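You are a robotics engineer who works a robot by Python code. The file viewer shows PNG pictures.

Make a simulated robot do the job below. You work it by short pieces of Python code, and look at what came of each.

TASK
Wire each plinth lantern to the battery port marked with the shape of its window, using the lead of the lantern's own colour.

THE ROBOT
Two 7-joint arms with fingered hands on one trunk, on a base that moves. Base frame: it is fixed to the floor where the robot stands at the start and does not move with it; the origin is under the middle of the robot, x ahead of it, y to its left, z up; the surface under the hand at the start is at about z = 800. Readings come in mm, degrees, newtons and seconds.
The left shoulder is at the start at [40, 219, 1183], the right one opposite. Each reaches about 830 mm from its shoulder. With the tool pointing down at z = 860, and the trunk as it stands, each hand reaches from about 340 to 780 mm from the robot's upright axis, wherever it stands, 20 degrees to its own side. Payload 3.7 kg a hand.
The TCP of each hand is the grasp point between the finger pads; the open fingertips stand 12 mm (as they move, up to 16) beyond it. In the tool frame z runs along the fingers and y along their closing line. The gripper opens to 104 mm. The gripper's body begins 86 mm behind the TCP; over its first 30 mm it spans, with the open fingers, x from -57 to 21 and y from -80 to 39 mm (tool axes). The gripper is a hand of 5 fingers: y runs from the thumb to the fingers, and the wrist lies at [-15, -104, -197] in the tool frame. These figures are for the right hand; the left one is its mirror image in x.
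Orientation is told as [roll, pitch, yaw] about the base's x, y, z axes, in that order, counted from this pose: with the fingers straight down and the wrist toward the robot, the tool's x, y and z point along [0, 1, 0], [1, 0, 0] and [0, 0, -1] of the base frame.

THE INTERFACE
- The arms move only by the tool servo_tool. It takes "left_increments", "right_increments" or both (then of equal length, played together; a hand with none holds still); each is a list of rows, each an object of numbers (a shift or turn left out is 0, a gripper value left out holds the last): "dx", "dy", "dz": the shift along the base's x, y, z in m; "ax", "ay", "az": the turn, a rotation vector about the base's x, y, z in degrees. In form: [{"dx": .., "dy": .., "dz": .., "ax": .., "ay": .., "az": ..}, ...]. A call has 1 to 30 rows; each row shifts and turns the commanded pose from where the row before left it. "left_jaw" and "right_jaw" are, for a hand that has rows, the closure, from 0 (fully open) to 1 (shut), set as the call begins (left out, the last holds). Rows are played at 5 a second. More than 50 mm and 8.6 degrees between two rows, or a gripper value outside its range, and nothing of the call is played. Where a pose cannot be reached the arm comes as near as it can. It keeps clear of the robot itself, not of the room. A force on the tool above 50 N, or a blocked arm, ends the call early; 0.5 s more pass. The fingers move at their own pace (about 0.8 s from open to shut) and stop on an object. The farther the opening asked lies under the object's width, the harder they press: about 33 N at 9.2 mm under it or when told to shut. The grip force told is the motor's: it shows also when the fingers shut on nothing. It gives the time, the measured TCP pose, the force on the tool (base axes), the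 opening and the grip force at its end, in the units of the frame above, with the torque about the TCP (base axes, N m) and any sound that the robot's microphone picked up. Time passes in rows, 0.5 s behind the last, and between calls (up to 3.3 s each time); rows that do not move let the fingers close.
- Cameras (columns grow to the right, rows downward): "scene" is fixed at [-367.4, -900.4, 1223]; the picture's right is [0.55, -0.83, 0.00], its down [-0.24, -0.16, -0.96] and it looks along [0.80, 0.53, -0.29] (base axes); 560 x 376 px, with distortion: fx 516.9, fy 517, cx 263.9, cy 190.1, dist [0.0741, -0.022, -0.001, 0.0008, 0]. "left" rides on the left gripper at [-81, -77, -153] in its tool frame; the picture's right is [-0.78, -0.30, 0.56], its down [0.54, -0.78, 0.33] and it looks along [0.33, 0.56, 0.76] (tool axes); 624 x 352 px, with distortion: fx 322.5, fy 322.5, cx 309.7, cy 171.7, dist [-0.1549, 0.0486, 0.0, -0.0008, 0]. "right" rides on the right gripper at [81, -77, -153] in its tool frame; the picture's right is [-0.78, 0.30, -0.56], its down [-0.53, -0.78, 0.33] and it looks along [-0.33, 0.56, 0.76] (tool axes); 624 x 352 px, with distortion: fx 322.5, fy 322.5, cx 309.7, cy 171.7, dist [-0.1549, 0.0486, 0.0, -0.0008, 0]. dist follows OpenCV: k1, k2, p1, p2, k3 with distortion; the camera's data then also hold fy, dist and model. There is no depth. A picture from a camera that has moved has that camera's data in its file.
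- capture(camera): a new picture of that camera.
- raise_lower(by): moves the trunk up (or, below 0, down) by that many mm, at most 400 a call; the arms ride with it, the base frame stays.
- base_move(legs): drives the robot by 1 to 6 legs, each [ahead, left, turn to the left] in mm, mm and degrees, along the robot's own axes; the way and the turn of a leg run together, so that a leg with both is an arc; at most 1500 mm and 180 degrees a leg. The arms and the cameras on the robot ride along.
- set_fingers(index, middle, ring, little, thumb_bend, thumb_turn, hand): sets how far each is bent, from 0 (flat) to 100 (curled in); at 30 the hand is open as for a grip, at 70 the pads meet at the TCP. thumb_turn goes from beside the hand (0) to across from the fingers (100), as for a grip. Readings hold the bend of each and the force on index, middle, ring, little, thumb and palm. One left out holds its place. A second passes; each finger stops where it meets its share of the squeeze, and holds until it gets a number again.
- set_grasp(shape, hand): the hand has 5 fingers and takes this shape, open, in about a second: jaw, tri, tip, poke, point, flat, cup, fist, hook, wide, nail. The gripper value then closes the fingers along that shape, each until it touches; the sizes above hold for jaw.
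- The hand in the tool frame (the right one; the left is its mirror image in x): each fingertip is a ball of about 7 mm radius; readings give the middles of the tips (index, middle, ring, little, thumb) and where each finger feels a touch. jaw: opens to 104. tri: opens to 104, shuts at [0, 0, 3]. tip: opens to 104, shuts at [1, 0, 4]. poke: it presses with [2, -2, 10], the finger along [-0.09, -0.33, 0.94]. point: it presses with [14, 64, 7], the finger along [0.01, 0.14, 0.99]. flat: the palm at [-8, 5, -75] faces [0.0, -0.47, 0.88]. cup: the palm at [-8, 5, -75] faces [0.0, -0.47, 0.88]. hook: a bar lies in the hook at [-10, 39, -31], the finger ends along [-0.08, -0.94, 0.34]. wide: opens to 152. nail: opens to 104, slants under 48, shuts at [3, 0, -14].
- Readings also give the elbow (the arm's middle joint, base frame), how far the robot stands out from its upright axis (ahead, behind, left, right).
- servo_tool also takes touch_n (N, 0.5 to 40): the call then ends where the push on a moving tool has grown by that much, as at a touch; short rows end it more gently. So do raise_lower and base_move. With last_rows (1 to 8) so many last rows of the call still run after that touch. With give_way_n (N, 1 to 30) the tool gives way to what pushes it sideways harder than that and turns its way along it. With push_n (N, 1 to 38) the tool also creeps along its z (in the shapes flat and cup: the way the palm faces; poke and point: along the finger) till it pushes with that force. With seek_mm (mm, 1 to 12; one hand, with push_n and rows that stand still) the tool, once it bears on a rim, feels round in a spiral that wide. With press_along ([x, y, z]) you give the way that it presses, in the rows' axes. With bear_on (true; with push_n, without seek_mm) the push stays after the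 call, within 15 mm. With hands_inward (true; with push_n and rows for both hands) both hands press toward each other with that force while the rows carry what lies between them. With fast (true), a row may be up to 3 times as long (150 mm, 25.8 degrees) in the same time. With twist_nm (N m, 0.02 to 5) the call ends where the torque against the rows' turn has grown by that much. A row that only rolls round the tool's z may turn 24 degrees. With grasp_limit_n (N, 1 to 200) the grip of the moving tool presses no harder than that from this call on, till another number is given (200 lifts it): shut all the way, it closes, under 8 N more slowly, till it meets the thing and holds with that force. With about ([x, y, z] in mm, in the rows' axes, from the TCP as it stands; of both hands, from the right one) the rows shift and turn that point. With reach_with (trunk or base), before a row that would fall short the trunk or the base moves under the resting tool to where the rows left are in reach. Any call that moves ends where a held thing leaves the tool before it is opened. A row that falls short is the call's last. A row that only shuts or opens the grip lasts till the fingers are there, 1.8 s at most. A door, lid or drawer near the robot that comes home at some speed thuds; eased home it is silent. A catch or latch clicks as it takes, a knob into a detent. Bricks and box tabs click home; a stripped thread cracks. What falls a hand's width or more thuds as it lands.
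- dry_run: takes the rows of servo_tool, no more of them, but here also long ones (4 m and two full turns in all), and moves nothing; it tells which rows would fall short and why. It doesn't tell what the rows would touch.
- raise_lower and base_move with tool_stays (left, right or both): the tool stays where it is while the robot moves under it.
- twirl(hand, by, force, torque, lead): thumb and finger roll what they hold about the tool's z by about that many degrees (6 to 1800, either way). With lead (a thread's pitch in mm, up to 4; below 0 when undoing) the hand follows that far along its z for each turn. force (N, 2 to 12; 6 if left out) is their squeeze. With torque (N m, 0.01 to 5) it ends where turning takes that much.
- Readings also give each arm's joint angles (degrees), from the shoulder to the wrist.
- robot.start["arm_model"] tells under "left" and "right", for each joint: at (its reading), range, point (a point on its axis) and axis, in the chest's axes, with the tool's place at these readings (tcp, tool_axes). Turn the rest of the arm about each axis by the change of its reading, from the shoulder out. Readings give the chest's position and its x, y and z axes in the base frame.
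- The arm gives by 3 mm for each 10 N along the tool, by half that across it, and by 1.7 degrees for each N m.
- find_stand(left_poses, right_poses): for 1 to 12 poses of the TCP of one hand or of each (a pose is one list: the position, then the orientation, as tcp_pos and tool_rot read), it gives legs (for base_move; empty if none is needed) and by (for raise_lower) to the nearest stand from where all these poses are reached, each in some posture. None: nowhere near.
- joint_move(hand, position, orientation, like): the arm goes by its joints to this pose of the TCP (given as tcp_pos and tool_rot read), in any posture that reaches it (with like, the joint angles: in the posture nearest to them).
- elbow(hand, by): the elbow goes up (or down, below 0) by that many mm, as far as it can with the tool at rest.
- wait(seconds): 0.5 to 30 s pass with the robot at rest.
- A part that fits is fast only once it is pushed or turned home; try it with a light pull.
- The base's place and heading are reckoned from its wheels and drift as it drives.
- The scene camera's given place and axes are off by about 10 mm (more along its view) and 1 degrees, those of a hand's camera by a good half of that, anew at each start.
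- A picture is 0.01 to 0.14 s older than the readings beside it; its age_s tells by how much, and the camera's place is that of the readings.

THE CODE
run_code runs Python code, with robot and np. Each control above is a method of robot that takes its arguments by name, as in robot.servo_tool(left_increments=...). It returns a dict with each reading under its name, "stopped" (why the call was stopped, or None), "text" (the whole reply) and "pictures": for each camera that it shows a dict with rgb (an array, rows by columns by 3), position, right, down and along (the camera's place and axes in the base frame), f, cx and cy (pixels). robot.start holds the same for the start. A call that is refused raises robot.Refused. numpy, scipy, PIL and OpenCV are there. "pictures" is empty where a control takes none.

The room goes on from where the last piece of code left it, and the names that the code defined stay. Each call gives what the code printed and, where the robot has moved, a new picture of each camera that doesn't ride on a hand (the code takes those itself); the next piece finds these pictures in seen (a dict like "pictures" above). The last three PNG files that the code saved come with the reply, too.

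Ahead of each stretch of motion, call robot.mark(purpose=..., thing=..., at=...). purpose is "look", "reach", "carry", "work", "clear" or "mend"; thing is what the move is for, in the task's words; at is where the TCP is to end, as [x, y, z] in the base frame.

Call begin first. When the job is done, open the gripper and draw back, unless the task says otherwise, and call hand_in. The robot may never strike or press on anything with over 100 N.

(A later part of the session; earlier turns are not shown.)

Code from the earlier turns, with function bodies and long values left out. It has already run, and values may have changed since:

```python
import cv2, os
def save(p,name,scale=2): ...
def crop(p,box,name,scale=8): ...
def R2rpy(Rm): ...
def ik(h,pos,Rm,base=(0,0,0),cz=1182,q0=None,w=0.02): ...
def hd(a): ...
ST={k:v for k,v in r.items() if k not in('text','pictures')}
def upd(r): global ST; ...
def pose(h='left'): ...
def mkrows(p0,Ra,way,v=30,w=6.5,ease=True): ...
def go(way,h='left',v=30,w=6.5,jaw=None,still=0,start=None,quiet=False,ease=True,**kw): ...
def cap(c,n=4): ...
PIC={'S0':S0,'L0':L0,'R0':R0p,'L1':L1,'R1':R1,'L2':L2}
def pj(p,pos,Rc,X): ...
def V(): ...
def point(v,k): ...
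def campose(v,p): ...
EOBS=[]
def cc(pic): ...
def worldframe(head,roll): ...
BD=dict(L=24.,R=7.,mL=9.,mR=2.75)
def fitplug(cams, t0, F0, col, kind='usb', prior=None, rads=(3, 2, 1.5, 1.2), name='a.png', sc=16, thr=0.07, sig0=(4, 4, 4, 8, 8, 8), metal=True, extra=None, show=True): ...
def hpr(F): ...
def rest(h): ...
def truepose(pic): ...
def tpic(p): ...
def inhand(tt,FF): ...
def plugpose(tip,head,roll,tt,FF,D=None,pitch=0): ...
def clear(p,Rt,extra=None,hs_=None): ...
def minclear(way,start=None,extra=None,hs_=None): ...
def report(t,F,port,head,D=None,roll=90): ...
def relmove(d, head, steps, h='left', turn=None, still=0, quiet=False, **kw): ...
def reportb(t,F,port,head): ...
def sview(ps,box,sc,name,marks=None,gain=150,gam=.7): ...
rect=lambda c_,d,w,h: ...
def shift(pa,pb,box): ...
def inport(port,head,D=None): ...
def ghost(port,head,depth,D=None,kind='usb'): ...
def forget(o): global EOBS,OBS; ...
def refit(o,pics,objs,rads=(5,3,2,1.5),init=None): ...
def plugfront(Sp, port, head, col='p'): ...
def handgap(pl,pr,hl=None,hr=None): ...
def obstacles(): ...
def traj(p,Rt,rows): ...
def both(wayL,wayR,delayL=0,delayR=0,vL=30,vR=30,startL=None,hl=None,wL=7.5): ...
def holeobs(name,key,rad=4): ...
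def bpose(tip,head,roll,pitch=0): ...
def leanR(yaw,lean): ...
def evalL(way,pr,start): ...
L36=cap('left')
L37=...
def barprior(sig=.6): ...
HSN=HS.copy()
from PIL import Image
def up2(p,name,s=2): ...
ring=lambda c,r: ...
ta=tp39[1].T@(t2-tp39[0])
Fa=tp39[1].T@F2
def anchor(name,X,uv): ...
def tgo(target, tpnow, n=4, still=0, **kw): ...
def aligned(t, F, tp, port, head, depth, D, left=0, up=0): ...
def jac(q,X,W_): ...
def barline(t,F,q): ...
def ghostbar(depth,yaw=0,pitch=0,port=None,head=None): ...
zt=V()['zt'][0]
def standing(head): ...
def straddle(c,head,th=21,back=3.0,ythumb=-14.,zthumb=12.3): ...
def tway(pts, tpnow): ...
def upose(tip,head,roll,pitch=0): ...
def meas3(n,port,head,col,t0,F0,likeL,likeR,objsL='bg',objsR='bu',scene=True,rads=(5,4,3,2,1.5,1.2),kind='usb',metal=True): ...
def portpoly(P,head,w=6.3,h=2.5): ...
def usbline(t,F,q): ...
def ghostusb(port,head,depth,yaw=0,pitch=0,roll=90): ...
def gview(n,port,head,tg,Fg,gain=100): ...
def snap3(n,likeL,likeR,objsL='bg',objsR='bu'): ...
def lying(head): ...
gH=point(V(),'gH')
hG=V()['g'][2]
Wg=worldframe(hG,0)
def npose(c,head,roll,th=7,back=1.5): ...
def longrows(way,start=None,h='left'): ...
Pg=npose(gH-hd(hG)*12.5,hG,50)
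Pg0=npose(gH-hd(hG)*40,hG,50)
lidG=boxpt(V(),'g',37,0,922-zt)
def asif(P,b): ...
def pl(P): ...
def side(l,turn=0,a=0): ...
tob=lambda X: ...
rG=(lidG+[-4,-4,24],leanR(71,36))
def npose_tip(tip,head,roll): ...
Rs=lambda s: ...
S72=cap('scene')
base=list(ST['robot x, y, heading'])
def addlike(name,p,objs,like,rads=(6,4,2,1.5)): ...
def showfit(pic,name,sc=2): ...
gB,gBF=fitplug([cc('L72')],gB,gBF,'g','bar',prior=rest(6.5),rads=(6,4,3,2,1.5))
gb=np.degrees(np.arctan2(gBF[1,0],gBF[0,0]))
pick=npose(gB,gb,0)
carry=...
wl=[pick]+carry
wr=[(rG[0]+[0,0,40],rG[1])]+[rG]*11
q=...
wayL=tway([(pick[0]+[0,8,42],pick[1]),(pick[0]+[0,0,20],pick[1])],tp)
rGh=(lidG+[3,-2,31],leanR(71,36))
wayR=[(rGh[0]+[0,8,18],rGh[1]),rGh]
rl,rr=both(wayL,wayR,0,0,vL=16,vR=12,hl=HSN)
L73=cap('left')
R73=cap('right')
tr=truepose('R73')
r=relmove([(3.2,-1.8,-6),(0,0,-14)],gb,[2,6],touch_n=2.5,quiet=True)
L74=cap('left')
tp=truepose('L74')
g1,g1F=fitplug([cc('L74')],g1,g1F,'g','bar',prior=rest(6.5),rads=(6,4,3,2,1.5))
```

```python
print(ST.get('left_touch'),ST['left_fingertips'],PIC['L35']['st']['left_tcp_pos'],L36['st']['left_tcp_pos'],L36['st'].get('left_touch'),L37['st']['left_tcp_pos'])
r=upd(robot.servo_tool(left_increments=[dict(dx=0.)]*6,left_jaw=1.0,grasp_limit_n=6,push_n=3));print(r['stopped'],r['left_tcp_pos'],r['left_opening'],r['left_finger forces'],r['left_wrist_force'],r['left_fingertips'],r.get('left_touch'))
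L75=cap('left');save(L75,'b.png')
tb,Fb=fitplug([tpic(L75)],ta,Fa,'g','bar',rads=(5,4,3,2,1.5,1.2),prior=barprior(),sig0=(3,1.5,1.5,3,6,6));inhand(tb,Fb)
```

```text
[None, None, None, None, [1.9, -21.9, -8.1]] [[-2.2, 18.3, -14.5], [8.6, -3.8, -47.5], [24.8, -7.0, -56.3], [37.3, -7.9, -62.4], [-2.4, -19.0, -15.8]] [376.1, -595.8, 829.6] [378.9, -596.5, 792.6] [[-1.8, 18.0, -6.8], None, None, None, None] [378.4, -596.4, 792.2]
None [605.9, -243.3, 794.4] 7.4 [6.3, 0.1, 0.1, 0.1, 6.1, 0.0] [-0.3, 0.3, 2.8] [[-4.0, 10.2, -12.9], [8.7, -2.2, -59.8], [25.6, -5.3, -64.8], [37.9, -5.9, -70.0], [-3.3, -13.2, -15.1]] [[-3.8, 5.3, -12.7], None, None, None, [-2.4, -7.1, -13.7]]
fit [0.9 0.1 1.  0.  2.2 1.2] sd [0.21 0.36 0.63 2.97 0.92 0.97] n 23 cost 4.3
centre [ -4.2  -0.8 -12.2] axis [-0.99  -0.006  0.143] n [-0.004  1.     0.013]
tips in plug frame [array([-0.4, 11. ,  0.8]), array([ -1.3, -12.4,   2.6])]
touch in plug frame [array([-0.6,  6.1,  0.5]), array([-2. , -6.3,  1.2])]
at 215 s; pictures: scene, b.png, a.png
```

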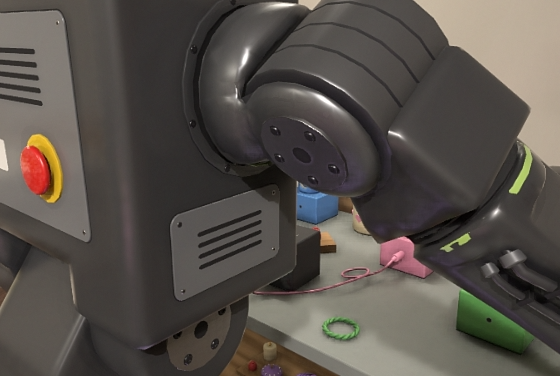

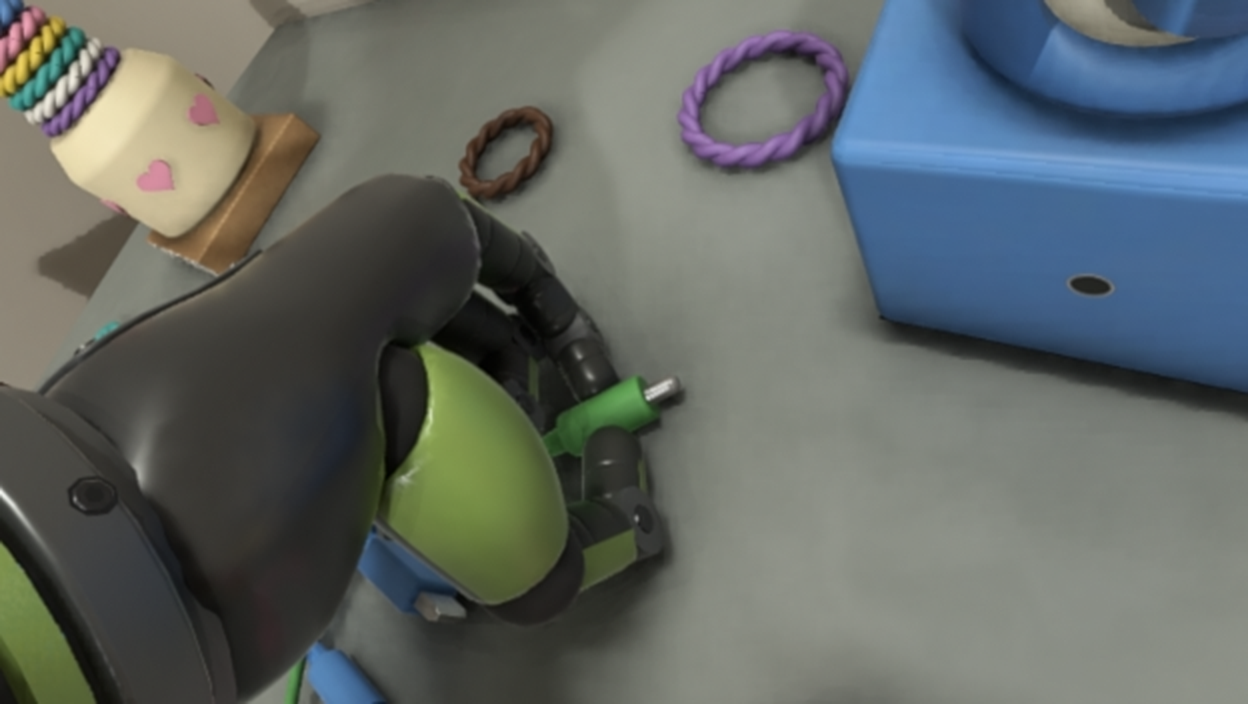

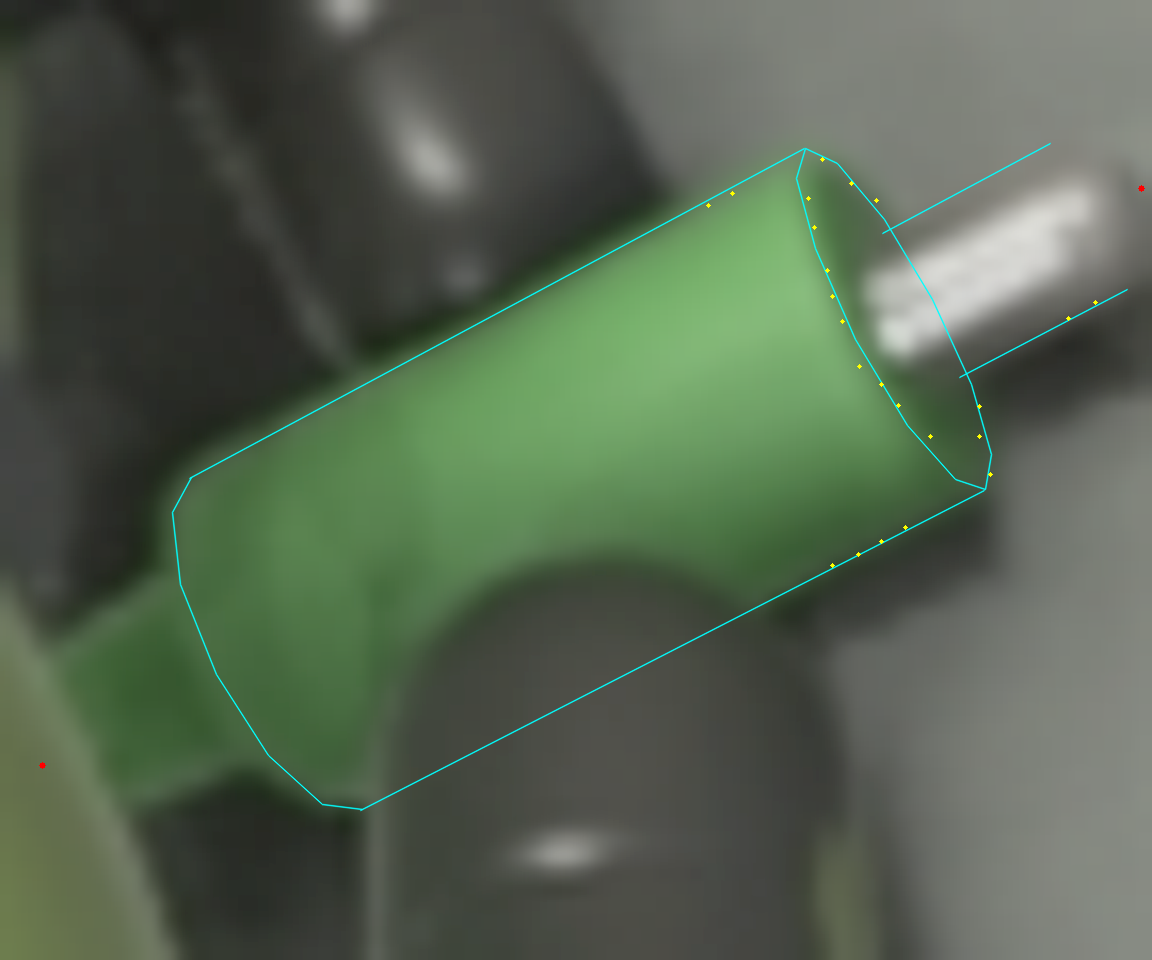

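```python
ta,Fa=tb,Fb
def cpose(c,head,roll): return bpose(np.array(c,float)+hd(head)*22,head,roll)
p0,Ra=pose()
way=[(p0+[-1,1.5,14],Ra),(p0+[-8,12,45],Ra),cpose([560,-205,905],-60,6),cpose([470,-195,950],-70,22),cpose([375,-240,965],-78,38)]
minclear(way,hs_=HSN);rows=mkrows(p0,Ra,way,22,6)[0];print(len(rows),robot.dry_run(left_increments=rows)['text'][:80])
robot.mark(purpose='carry',thing='green lead, round plug to the green lantern',at=[float(x) for x in Pg0[0].round()])
r=go(way,v=22,w=6,quiet=True);print(r['stopped'],r['left_tcp_pos'],r['left_opening'],r['left_finger forces'],r['left_wrist_force'])
L76=cap('left');R76=cap('right');save(L76,'a.png');crop(R76,(60,10,300,160),'b.png',5)
```

```text
clearance {'table': (np.float64(8.0), 4, 0.0), 'ujar': (np.float64(46.9), 23, 0.0)} wrist 423 539
17 every row is in reach
left fingertips at the last pose, as now bent (base frame)
None [368.0, -237.6, 950.6] 7.4 [5.6, 0.1, 0.1, 0.0, 5.2, 0.0] [0.1, -0.3, 0.0]
at 219 s; pictures: scene, a.png, b.png
```

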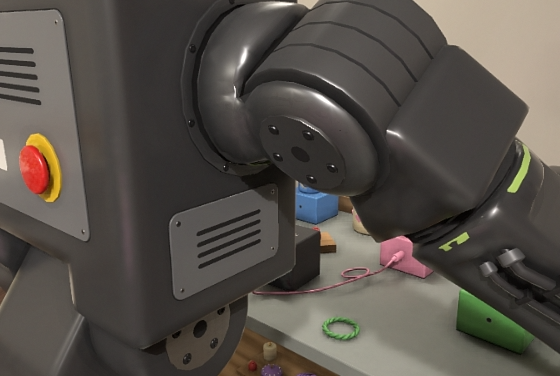

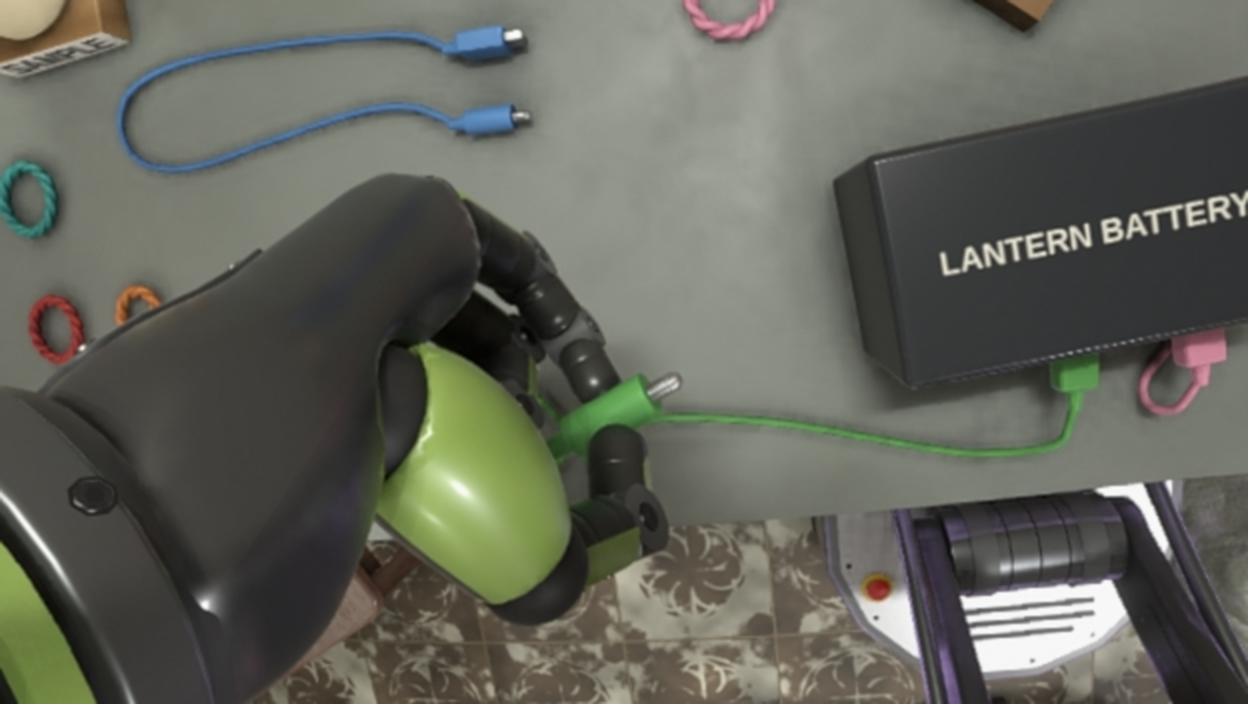

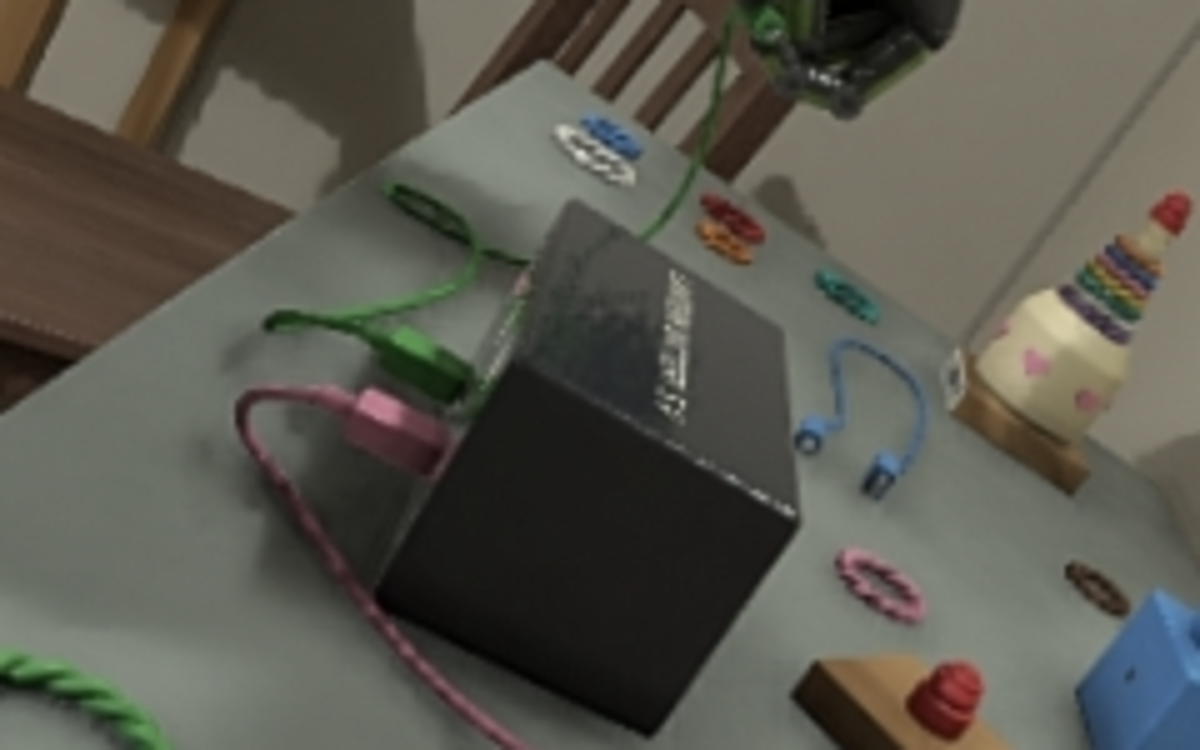

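```python
way=[cpose([290,-325,965],-82,48),cpose([264,-450,965],-80,52),cpose([275,-600,975],-62,54),cpose([296,-745,975],-36,52)]
minclear(way,hs_=HSN);print(evalL(way,pose('right'),pose()));rows=mkrows(*pose(),way,24,6)[0];txt=robot.dry_run(left_increments=rows)['text'];print(len(rows),txt[:200])
if txt.startswith('every'):
    r=go(way,v=24,w=6,quiet=True);print(r['stopped'],r['left_tcp_pos'],r['left_opening'],r['left_finger forces'],r['left_wrist_force'],r['left_joint angles'])
    L77=cap('left');R77=cap('right');save(L77,'a.png');crop(R77,(20,10,300,200),'b.png',4)
```

```text
clearance {} wrist 336 448
(81, {})
25 every row is in reach
left fingertips at the last pose, as now bent (base frame): [[300.0, -738.0, 968.0], [299.0, -706.0, 1005.0], [287.0, -695.0, 1008.0], [277.0, -687.0, 1012.0], [292.0, -749.0, 98
None [288.7, -750.5, 967.5] 7.3 [4.7, 0.1, 0.0, 0.0, 4.6, 0.0] [-0.9, -0.4, 0.1] [68.9, 5.0, -68.5, 94.9, 71.8, -94.9, 152.3]
at 226 s; pictures: scene, a.png, b.png
```

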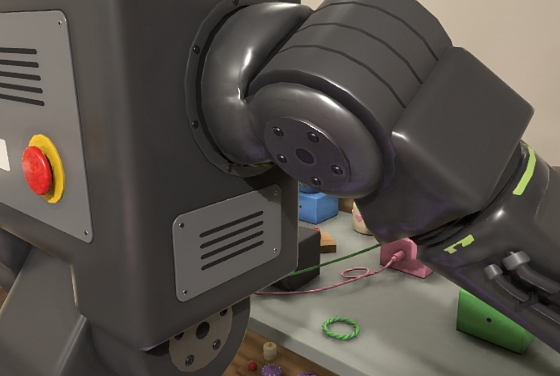

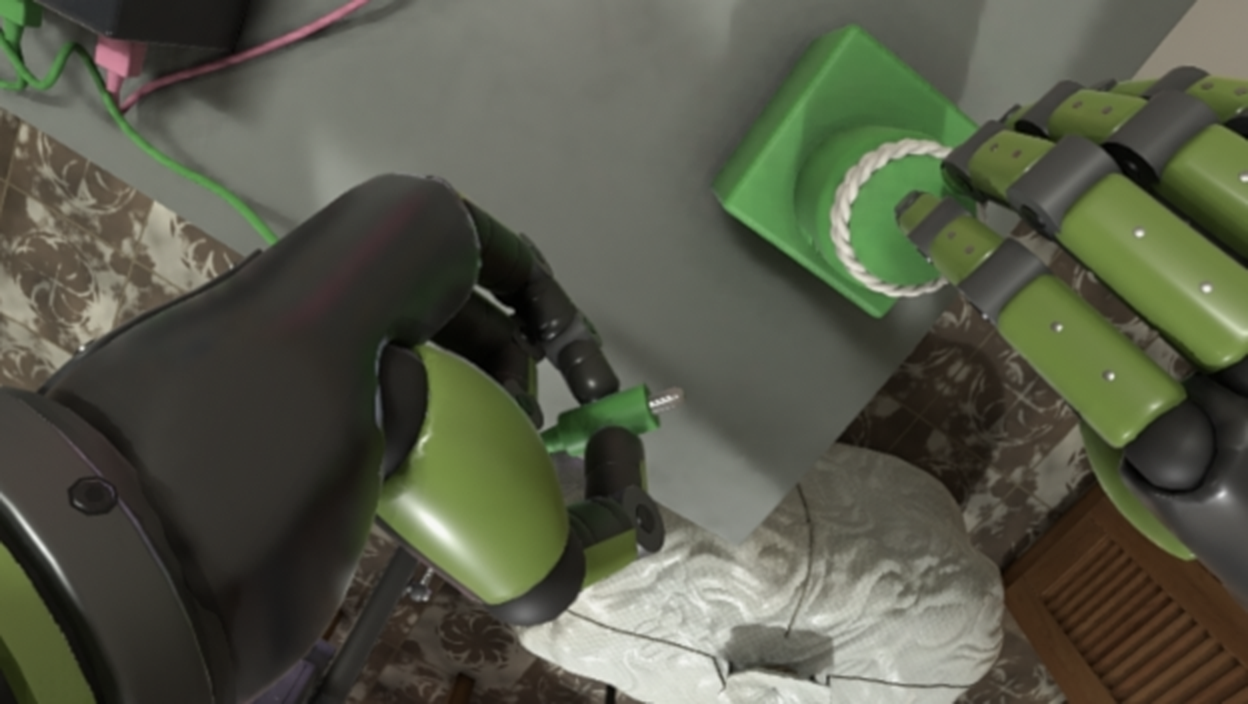

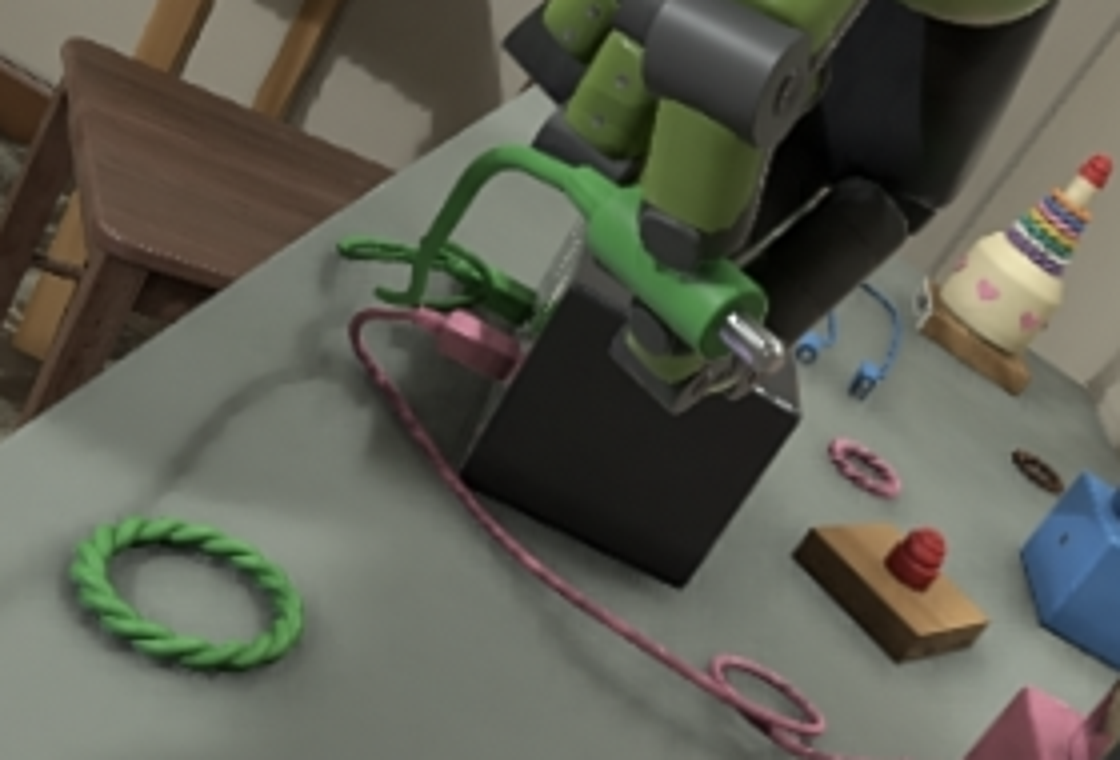

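```python
R77=cap('right',10);L77=cap('left',10);S77=cap('scene',8)
sview([R77],(95,55,165,110),16,'a.png',gain=130);sview([L77],(0,0,100,80),11,'b.png',gain=130);sview([S77],(245,220,405,310),7,'c.png',gain=170)
```

```text
at 227 s; pictures: a.png, b.png, c.png
```

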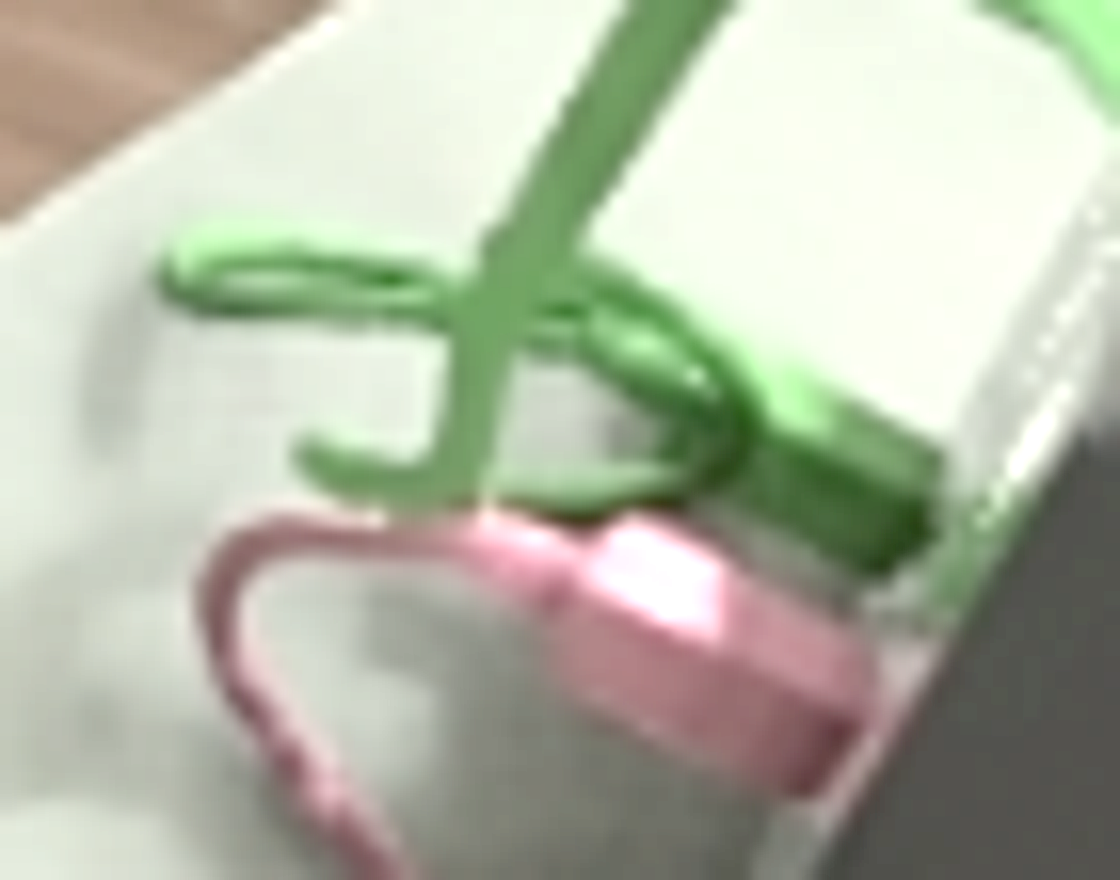

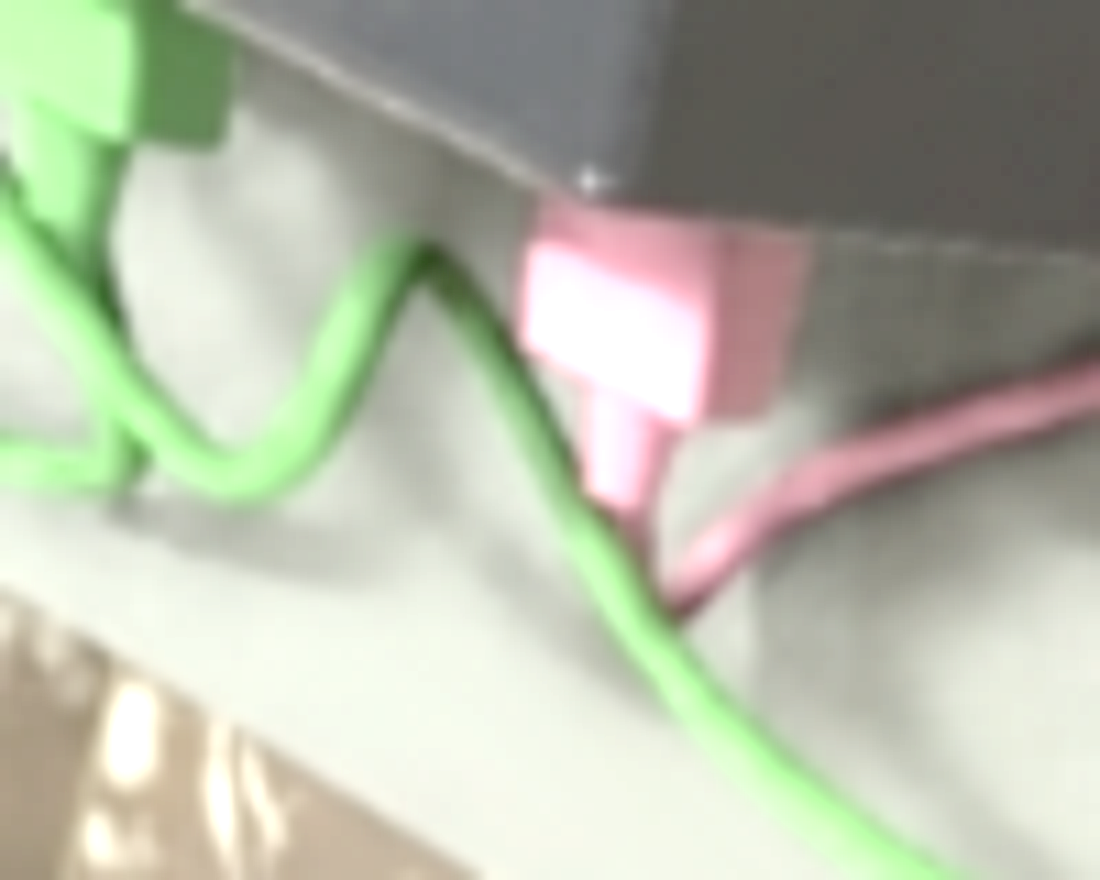

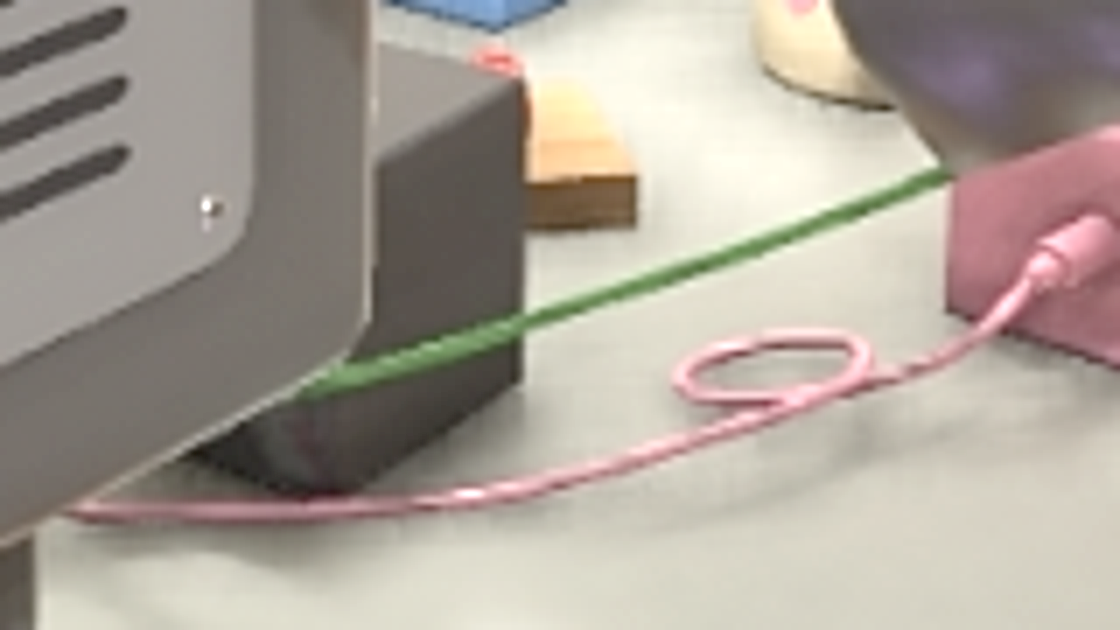

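```python
tb,Fb=fitplug([tpic(L77)],ta,Fa,'g','bar',rads=(6,5,4,3,2,1.5,1.2),prior=barprior(),sig0=(3,1.5,1.5,3,12,12),name='b.png');inhand(tb,Fb)
addlike('L77',L77,'g','L72');addlike('R77',R77,'bpg','R73');tp=truepose('L77');print(tp[0]-pose()[0])
t2,F2=fitplug([cc('L77'),cc('R77')],tp[0]+tp[1]@tb,tp[1]@Fb,'g','bar',rads=(8,6,4,3,2,1.5),name='a.png');inhand(tp[1].T@(t2-tp[0]),tp[1].T@F2)
```

```text
fit [-0.7 -0.9 -0.9  4.8  7.1 -5.5] sd [0.17 0.28 0.49 2.2  0.82 0.54] n 45 cost 13.5
centre [ -3.4  -1.8 -11.4] axis [-0.959 -0.098  0.266] n [-0.115  0.992 -0.049]
tips in plug frame [array([-1.9, 12.5,  1.4]), array([  0. , -11.1,   3.9])]
touch in plug frame [array([-1.7,  6.9,  0.2]), array([-0.7, -5.3,  2.7])]
L77 [ 1.12  0.39  0.44  0.02 -0.09  0.22] 58
R77 [ 0.77 -1.78 -0.33 -0.19  0.05  0.19] 74
[ 1.7 -2.8 -0.8]
fit [-0.3  0.5 -1.3 -1.1  0.6  0.4] sd [0.06 0.07 0.06 3.54 0.32 0.36] n 88 cost 22.1
centre [ -2.8  -1.1 -10.2] axis [-0.957 -0.091  0.276] n [-0.104  0.994 -0.033]
tips in plug frame [array([-1.5, 11.9,  3. ]), array([  0.2, -11.7,   5. ])]
touch in plug frame [array([-1.4,  6.3,  1.6]), array([-0.5, -5.8,  3.9])]
at 227 s; pictures: b.png, a.png
```

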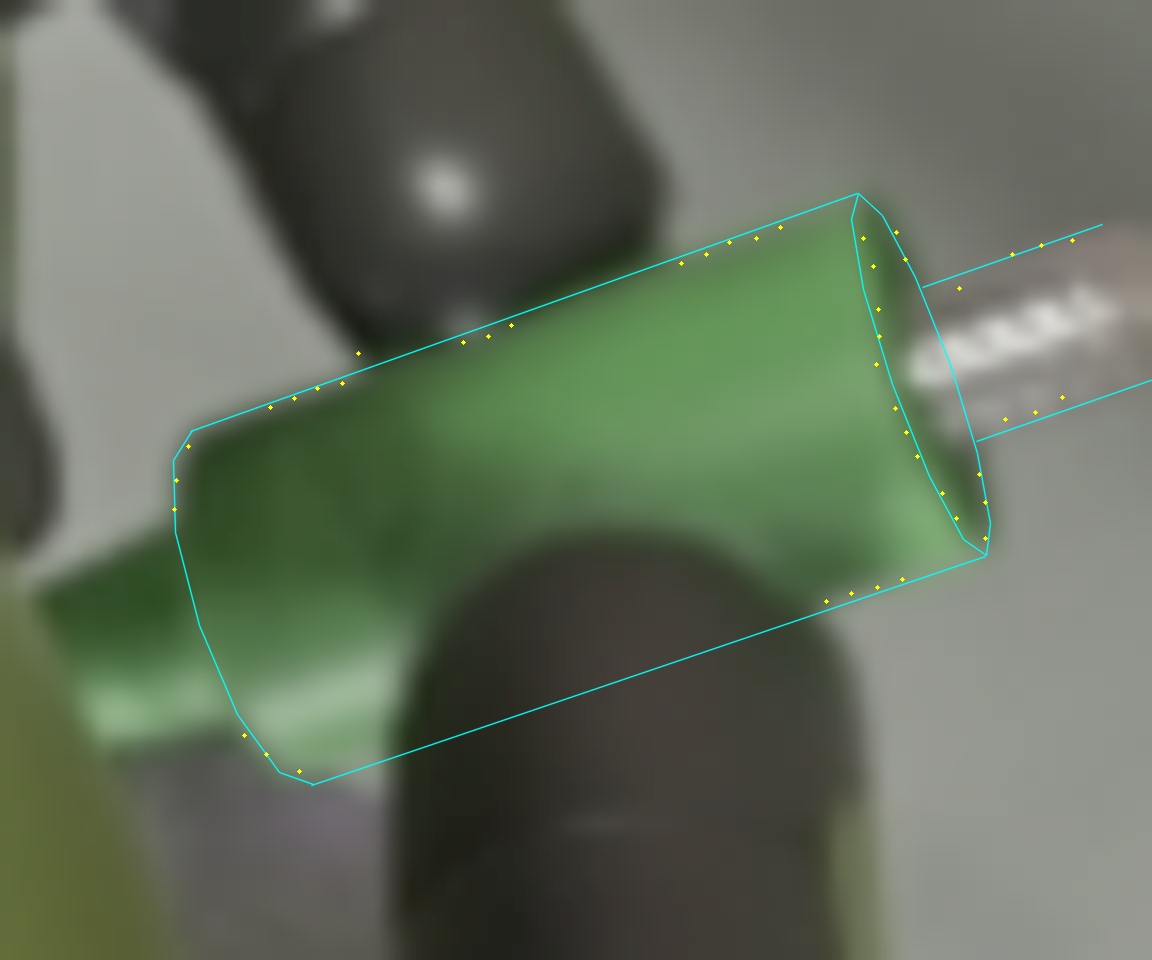

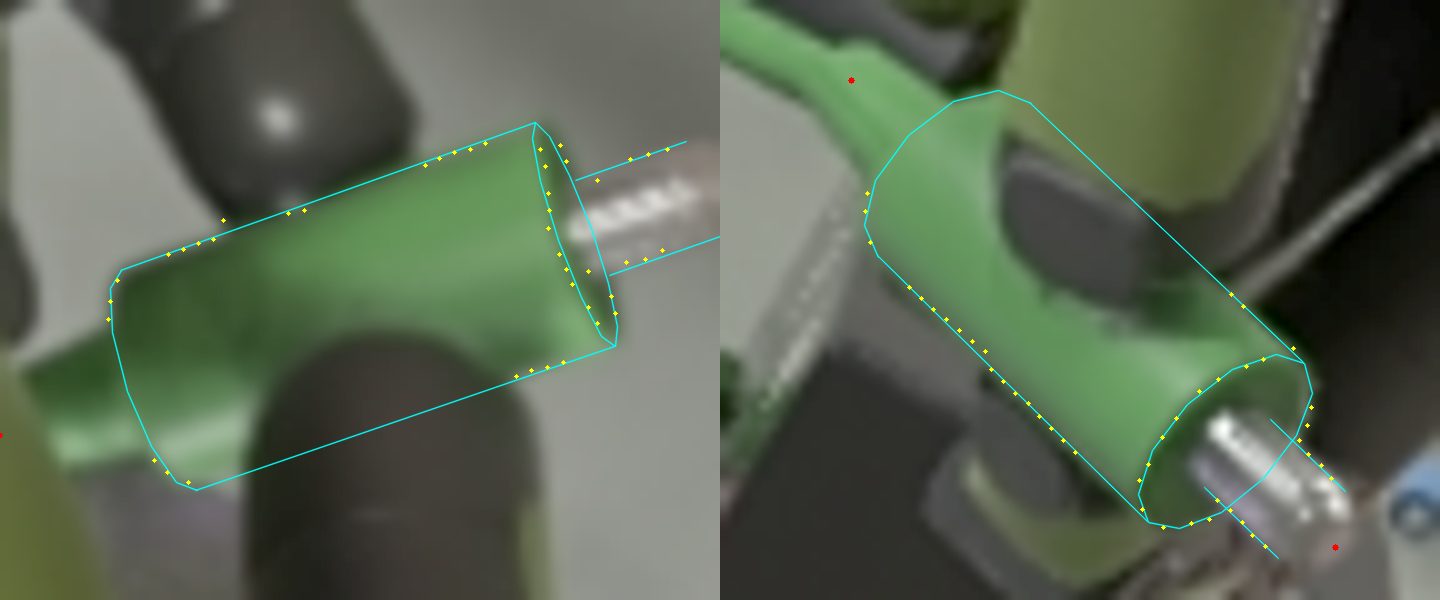

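```python
ta,Fa=tp[1].T@(t2-tp[0]),tp[1].T@F2
def bpose(tip,head,roll,pitch=0): return plugpose(np.array(tip,float),head,roll,ta,Fa,BD,pitch)
# roll is measured on the tool: keep the tool pitch near 52
for roll in(48,52,56):
    P=bpose(gH-hd(hG)*14,hG,roll);P2=bpose(gH+hd(hG)*10,hG,roll);print(roll,R2rpy(P[1]),[(round(a),b,c) for a,b,c in clear(*P2,hs_=HSN)[:3]],handgap(P,(pose('right')[0]-[2,2,8],pose('right')[1]),HSN),ik('left',*P,base,1185,q0=ST['left_joint angles'])[:2])
way=tway([cpose([294,-778,925],-32,52),cpose([296,-795,862],-26,52)],tp)
print(evalL(way,pose('right'),pose()))
w2=way+tway([bpose(gH-hd(hG)*14+[0,0,3],hG,52),bpose(gH+hd(hG)*18,hG,52)],tp)
print(robot.dry_run(left_increments=longrows(w2))['text'][:500])
```

```text
48 [-9.6 51.2 87.5] [(1, 'g', 5), (8, 'gjar', 5), (11, 'table', 1)] (34, 23, 1) (array([ 39.1, -12.4, -60.1,  78.3,  25.8, -92. , 169. ]), np.float64(0.01845429874338692))
52 [-8.6 55.1 88.3] [(1, 'g', 5), (8, 'gjar', 5), (9, 'table', 1)] (42, 23, 1) (array([ 38. , -10.3, -59.6,  80.6,  27.5, -88.6, 169. ]), np.float64(0.017954690470430128))
56 [-7.3 59.1 89.3] [(1, 'g', 5), (7, 'table', 2), (8, 'gjar', 5)] (51, 23, 1) (array([ 37. ,  -8.1, -59.4,  82.5,  29.4, -84.8, 169. ]), np.float64(0.01740348848824798))
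(37, {})
every row is in reach
left fingertips at the last pose, as now bent (base frame): [[336.0, -799.0, 825.0], [318.0, -771.0, 859.0], [301.0, -768.0, 863.0], [289.0, -767.0, 866.0], [335.0, -812.0, 844.0]]
at 227 s; pictures: scene
```

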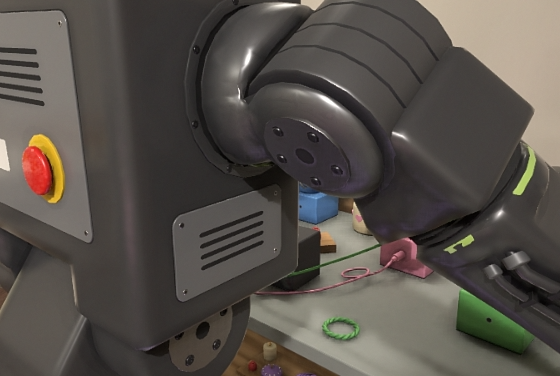

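```python
r=go(way,v=20,w=5,quiet=True);print(r['stopped'],r['left_tcp_pos'],r['left_opening'],r['left_finger forces'],r['left_wrist_force'],r['left_joint angles'])
tp,t,F,ta,Fa=meas3(78,gH,hG,'g',ta,Fa,'L77','R77',objsL='gp',objsR='bpg',scene=False,kind='bar');save(L78,'b.png');crop(R78,(20,10,300,352),'c.png',3)
```

```text
None [291.2, -800.4, 856.0] 7.2 [4.2, 0.0, 0.0, 0.0, 4.1, 0.0] [-0.4, -0.6, -0.1] [56.7, -0.4, -76.2, 86.7, 54.1, -81.1, 168.3]
L78 [0.75 0.93 0.04 0.1  0.01 0.33] 44
R78 [ 0.49 -1.15 -0.41 -0.3  -0.05  0.17] 51
fit [-0.4  0.1 -0.5 -1.1  3.1 -0. ] sd [0.06 0.08 0.05 2.08 0.32 0.41] n 80 cost 24.9
tip rel port (in,left,up) [-28.25   0.68  28.88] axis yaw, pitch [-17.8  -2.1]
centre [-2.3 -0.9 -9.8] axis [-0.941 -0.088  0.327] n [-0.098  0.995 -0.015]
tips in plug frame [array([-1.8,  9.5,  4. ]), array([  0.3, -12. ,   5.4])]
touch in plug frame [array([-0.7,  6.1,  2.1]), array([ 0. , -7.1,  3.5])]
at 229 s; pictures: scene, a.png, b.png, c.png
```

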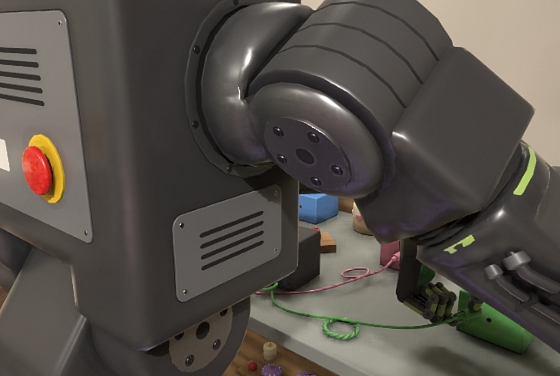

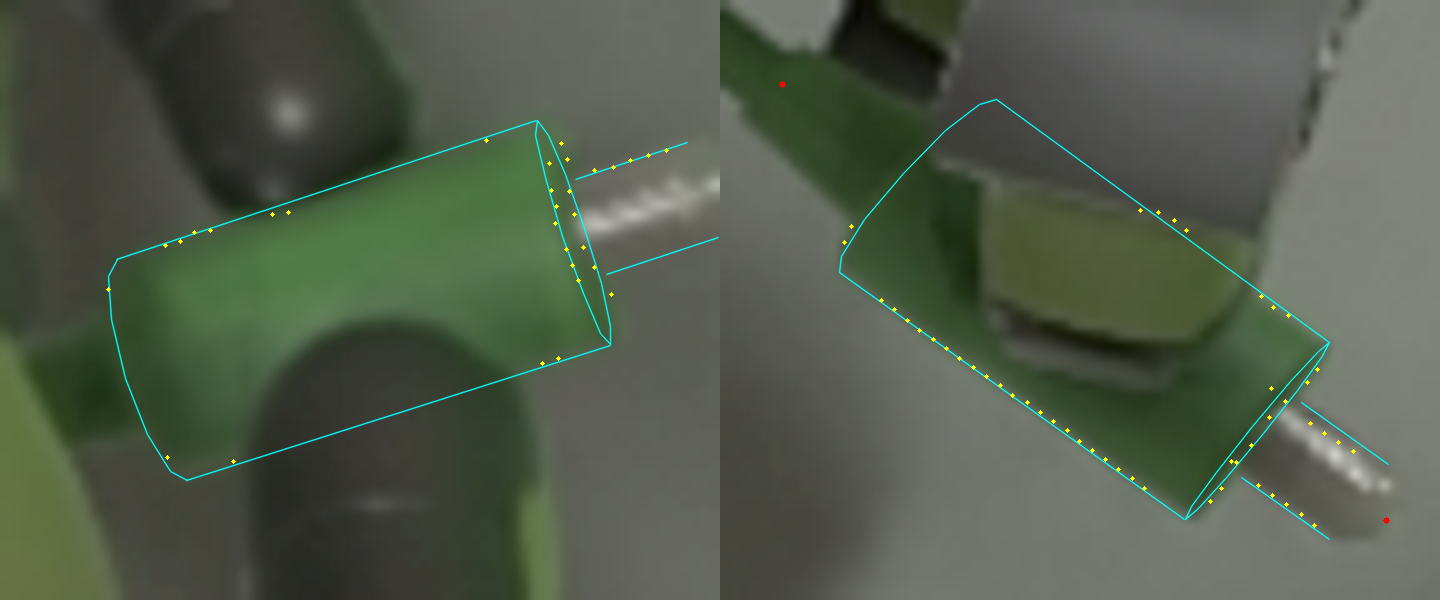

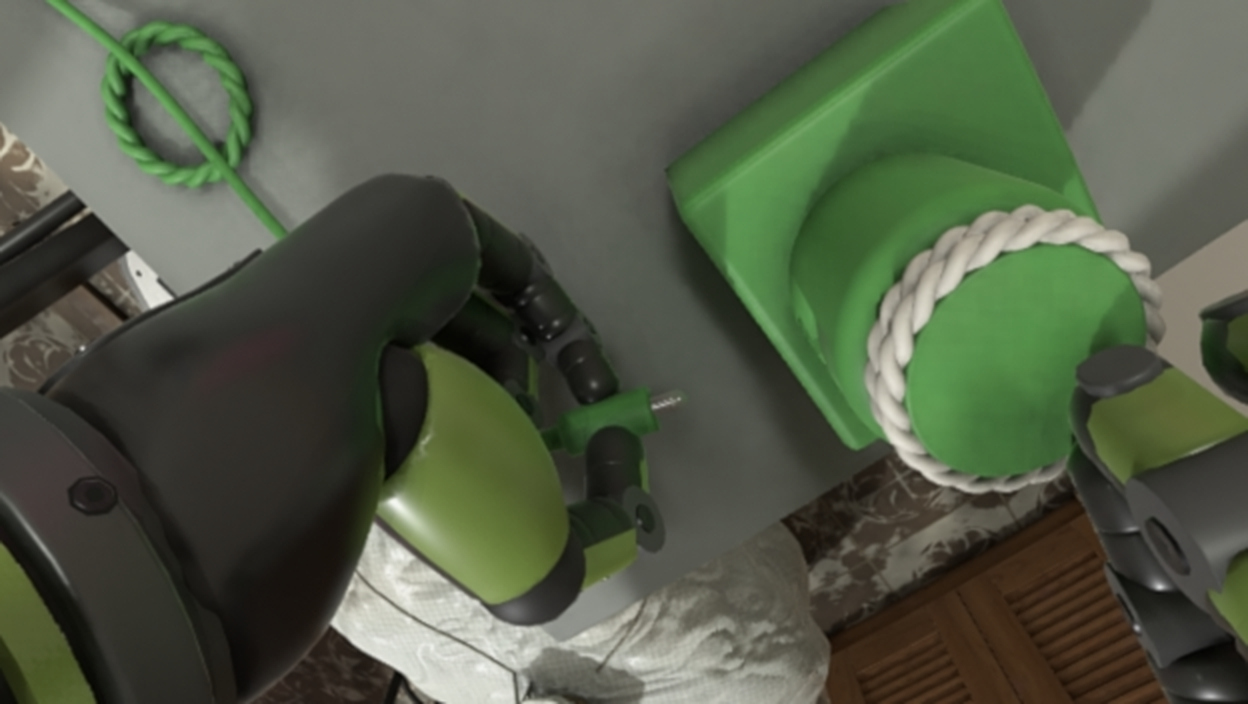

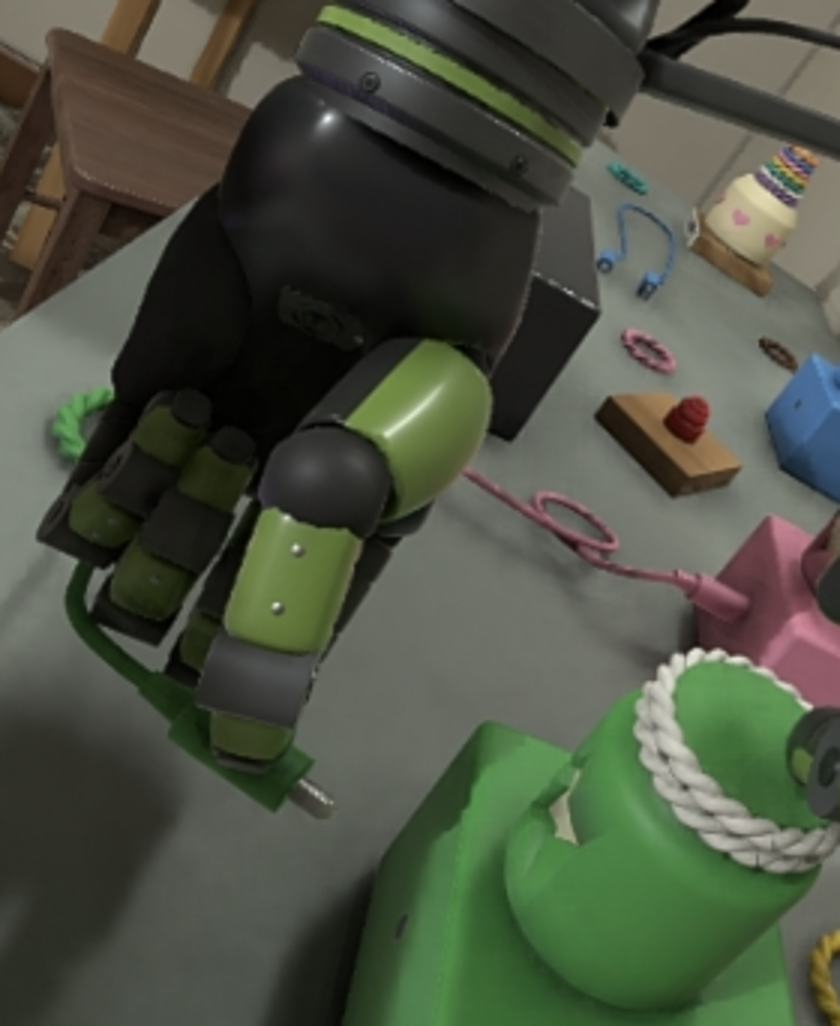

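```python
P=aligned(t,F,tp,gH,hG,-6,BD,0,.5);way=tway([P],tp)
print(R2rpy(P[1]),ik('left',*P,base,1185,q0=ST['left_joint angles'])[:2],evalL(way,(pose('right')[0]-[2,2,9],pose('right')[1]),pose()))
rows=mkrows(*pose(),way,9,4)[0];txt=robot.dry_run(left_increments=rows)['text'];print(len(rows),txt[:300])
if txt.startswith('every'):
    robot.mark(purpose='work',thing='green lantern (hold it down)',at=[380,-820,944])
    r=upd(robot.servo_tool(right_increments=[dict(dx=0.)]*8,push_n=14,bear_on=True,press_along=[0,0,-1]));print(r['stopped'],r['right_tcp_pos'],r['right_wrist_force'],r['right_finger forces'],r['left_finger forces'],r['left_tcp_pos'])
    robot.mark(purpose='work',thing='green lead, round plug into the green lantern',at=[324,-812,824])
    r=upd(robot.servo_tool(left_increments=rows));print(r['stopped'],pose()[0]-way[0][0],r['left_opening'],r['left_finger forces'],r['left_joint angles'],r['left_wrist_force'])
    tp,t,F,ta,Fa=meas3(79,gH,hG,'g',ta,Fa,'L78','R78',objsL='gp',objsR='bpg',scene=False,kind='bar');save(L79,'b.png')
    Wg=worldframe(hG,0);ring=lambda c,r,W_=Wg:[c+r*(np.cos(a)*W_[:,1]+np.sin(a)*W_[:,2]) for a in np.linspace(0,6.283,16)]
    sview([R79],(100,275,190,340),12,'c.png',[ring(gH,3),ring(t+F[:,0]*22,2.7)],gain=130)
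```

```text
[-12.   54.8  87.9] (array([ 36.3, -12. , -57.7,  79.9,  22.2, -89.1, 169. ]), np.float64(0.014603462632680165)) (40, {'g': 18, 'table': 12, 'gjar': 25})
6 every row is in reach
left fingertips at the last pose, as now bent (base frame): [[313.0, -796.0, 827.0], [293.0, -767.0, 860.0], [276.0, -766.0, 863.0], [263.0, -764.0, 866.0], [312.0, -808.0, 846.0]]
None [380.7, -823.3, 943.6] [-1.9, -5.4, 16.3] [0.0, 0.0, 0.0, 0.1, 16.1, 0.0] [4.9, 0.0, 0.0, 0.0, 4.5, 0.1] [289.5, -800.4, 856.1]
None [-1.9  0.5 -0.4] 6.5 [5.1, 0.0, 0.0, 0.0, 4.8, 0.0] [39.2, -9.7, -61.6, 81.7, 26.0, -88.4, 173.2] [-0.2, 0.6, -0.1]
L79 [ 0.56  0.71 -0.9   0.05 -0.01  0.25] 44
R79 [ 0.75 -1.65 -0.45 -0.19  0.05 -0.01] 63
fit [-0.  -0.1 -0.5 -2.9  1.9 -1.4] sd [0.08 0.12 0.09 4.33 0.55 0.57] n 46 cost 9.7
tip rel port (in,left,up) [-7.23 -1.9   1.16] axis yaw, pitch [-2.   0.1]
centre [-2.1 -1.  -9.3] axis [-0.927 -0.112  0.359] n [-0.104  0.994  0.041]
tips in plug frame [array([-0.5,  9.9,  4.4]), array([  0.6, -11.6,   6. ])]
touch in plug frame [array([-0.5,  4.7,  2. ]), array([ 1.4, -6.9,  3.2])]
at 234 s; pictures: scene, a.png, b.png, c.png
```

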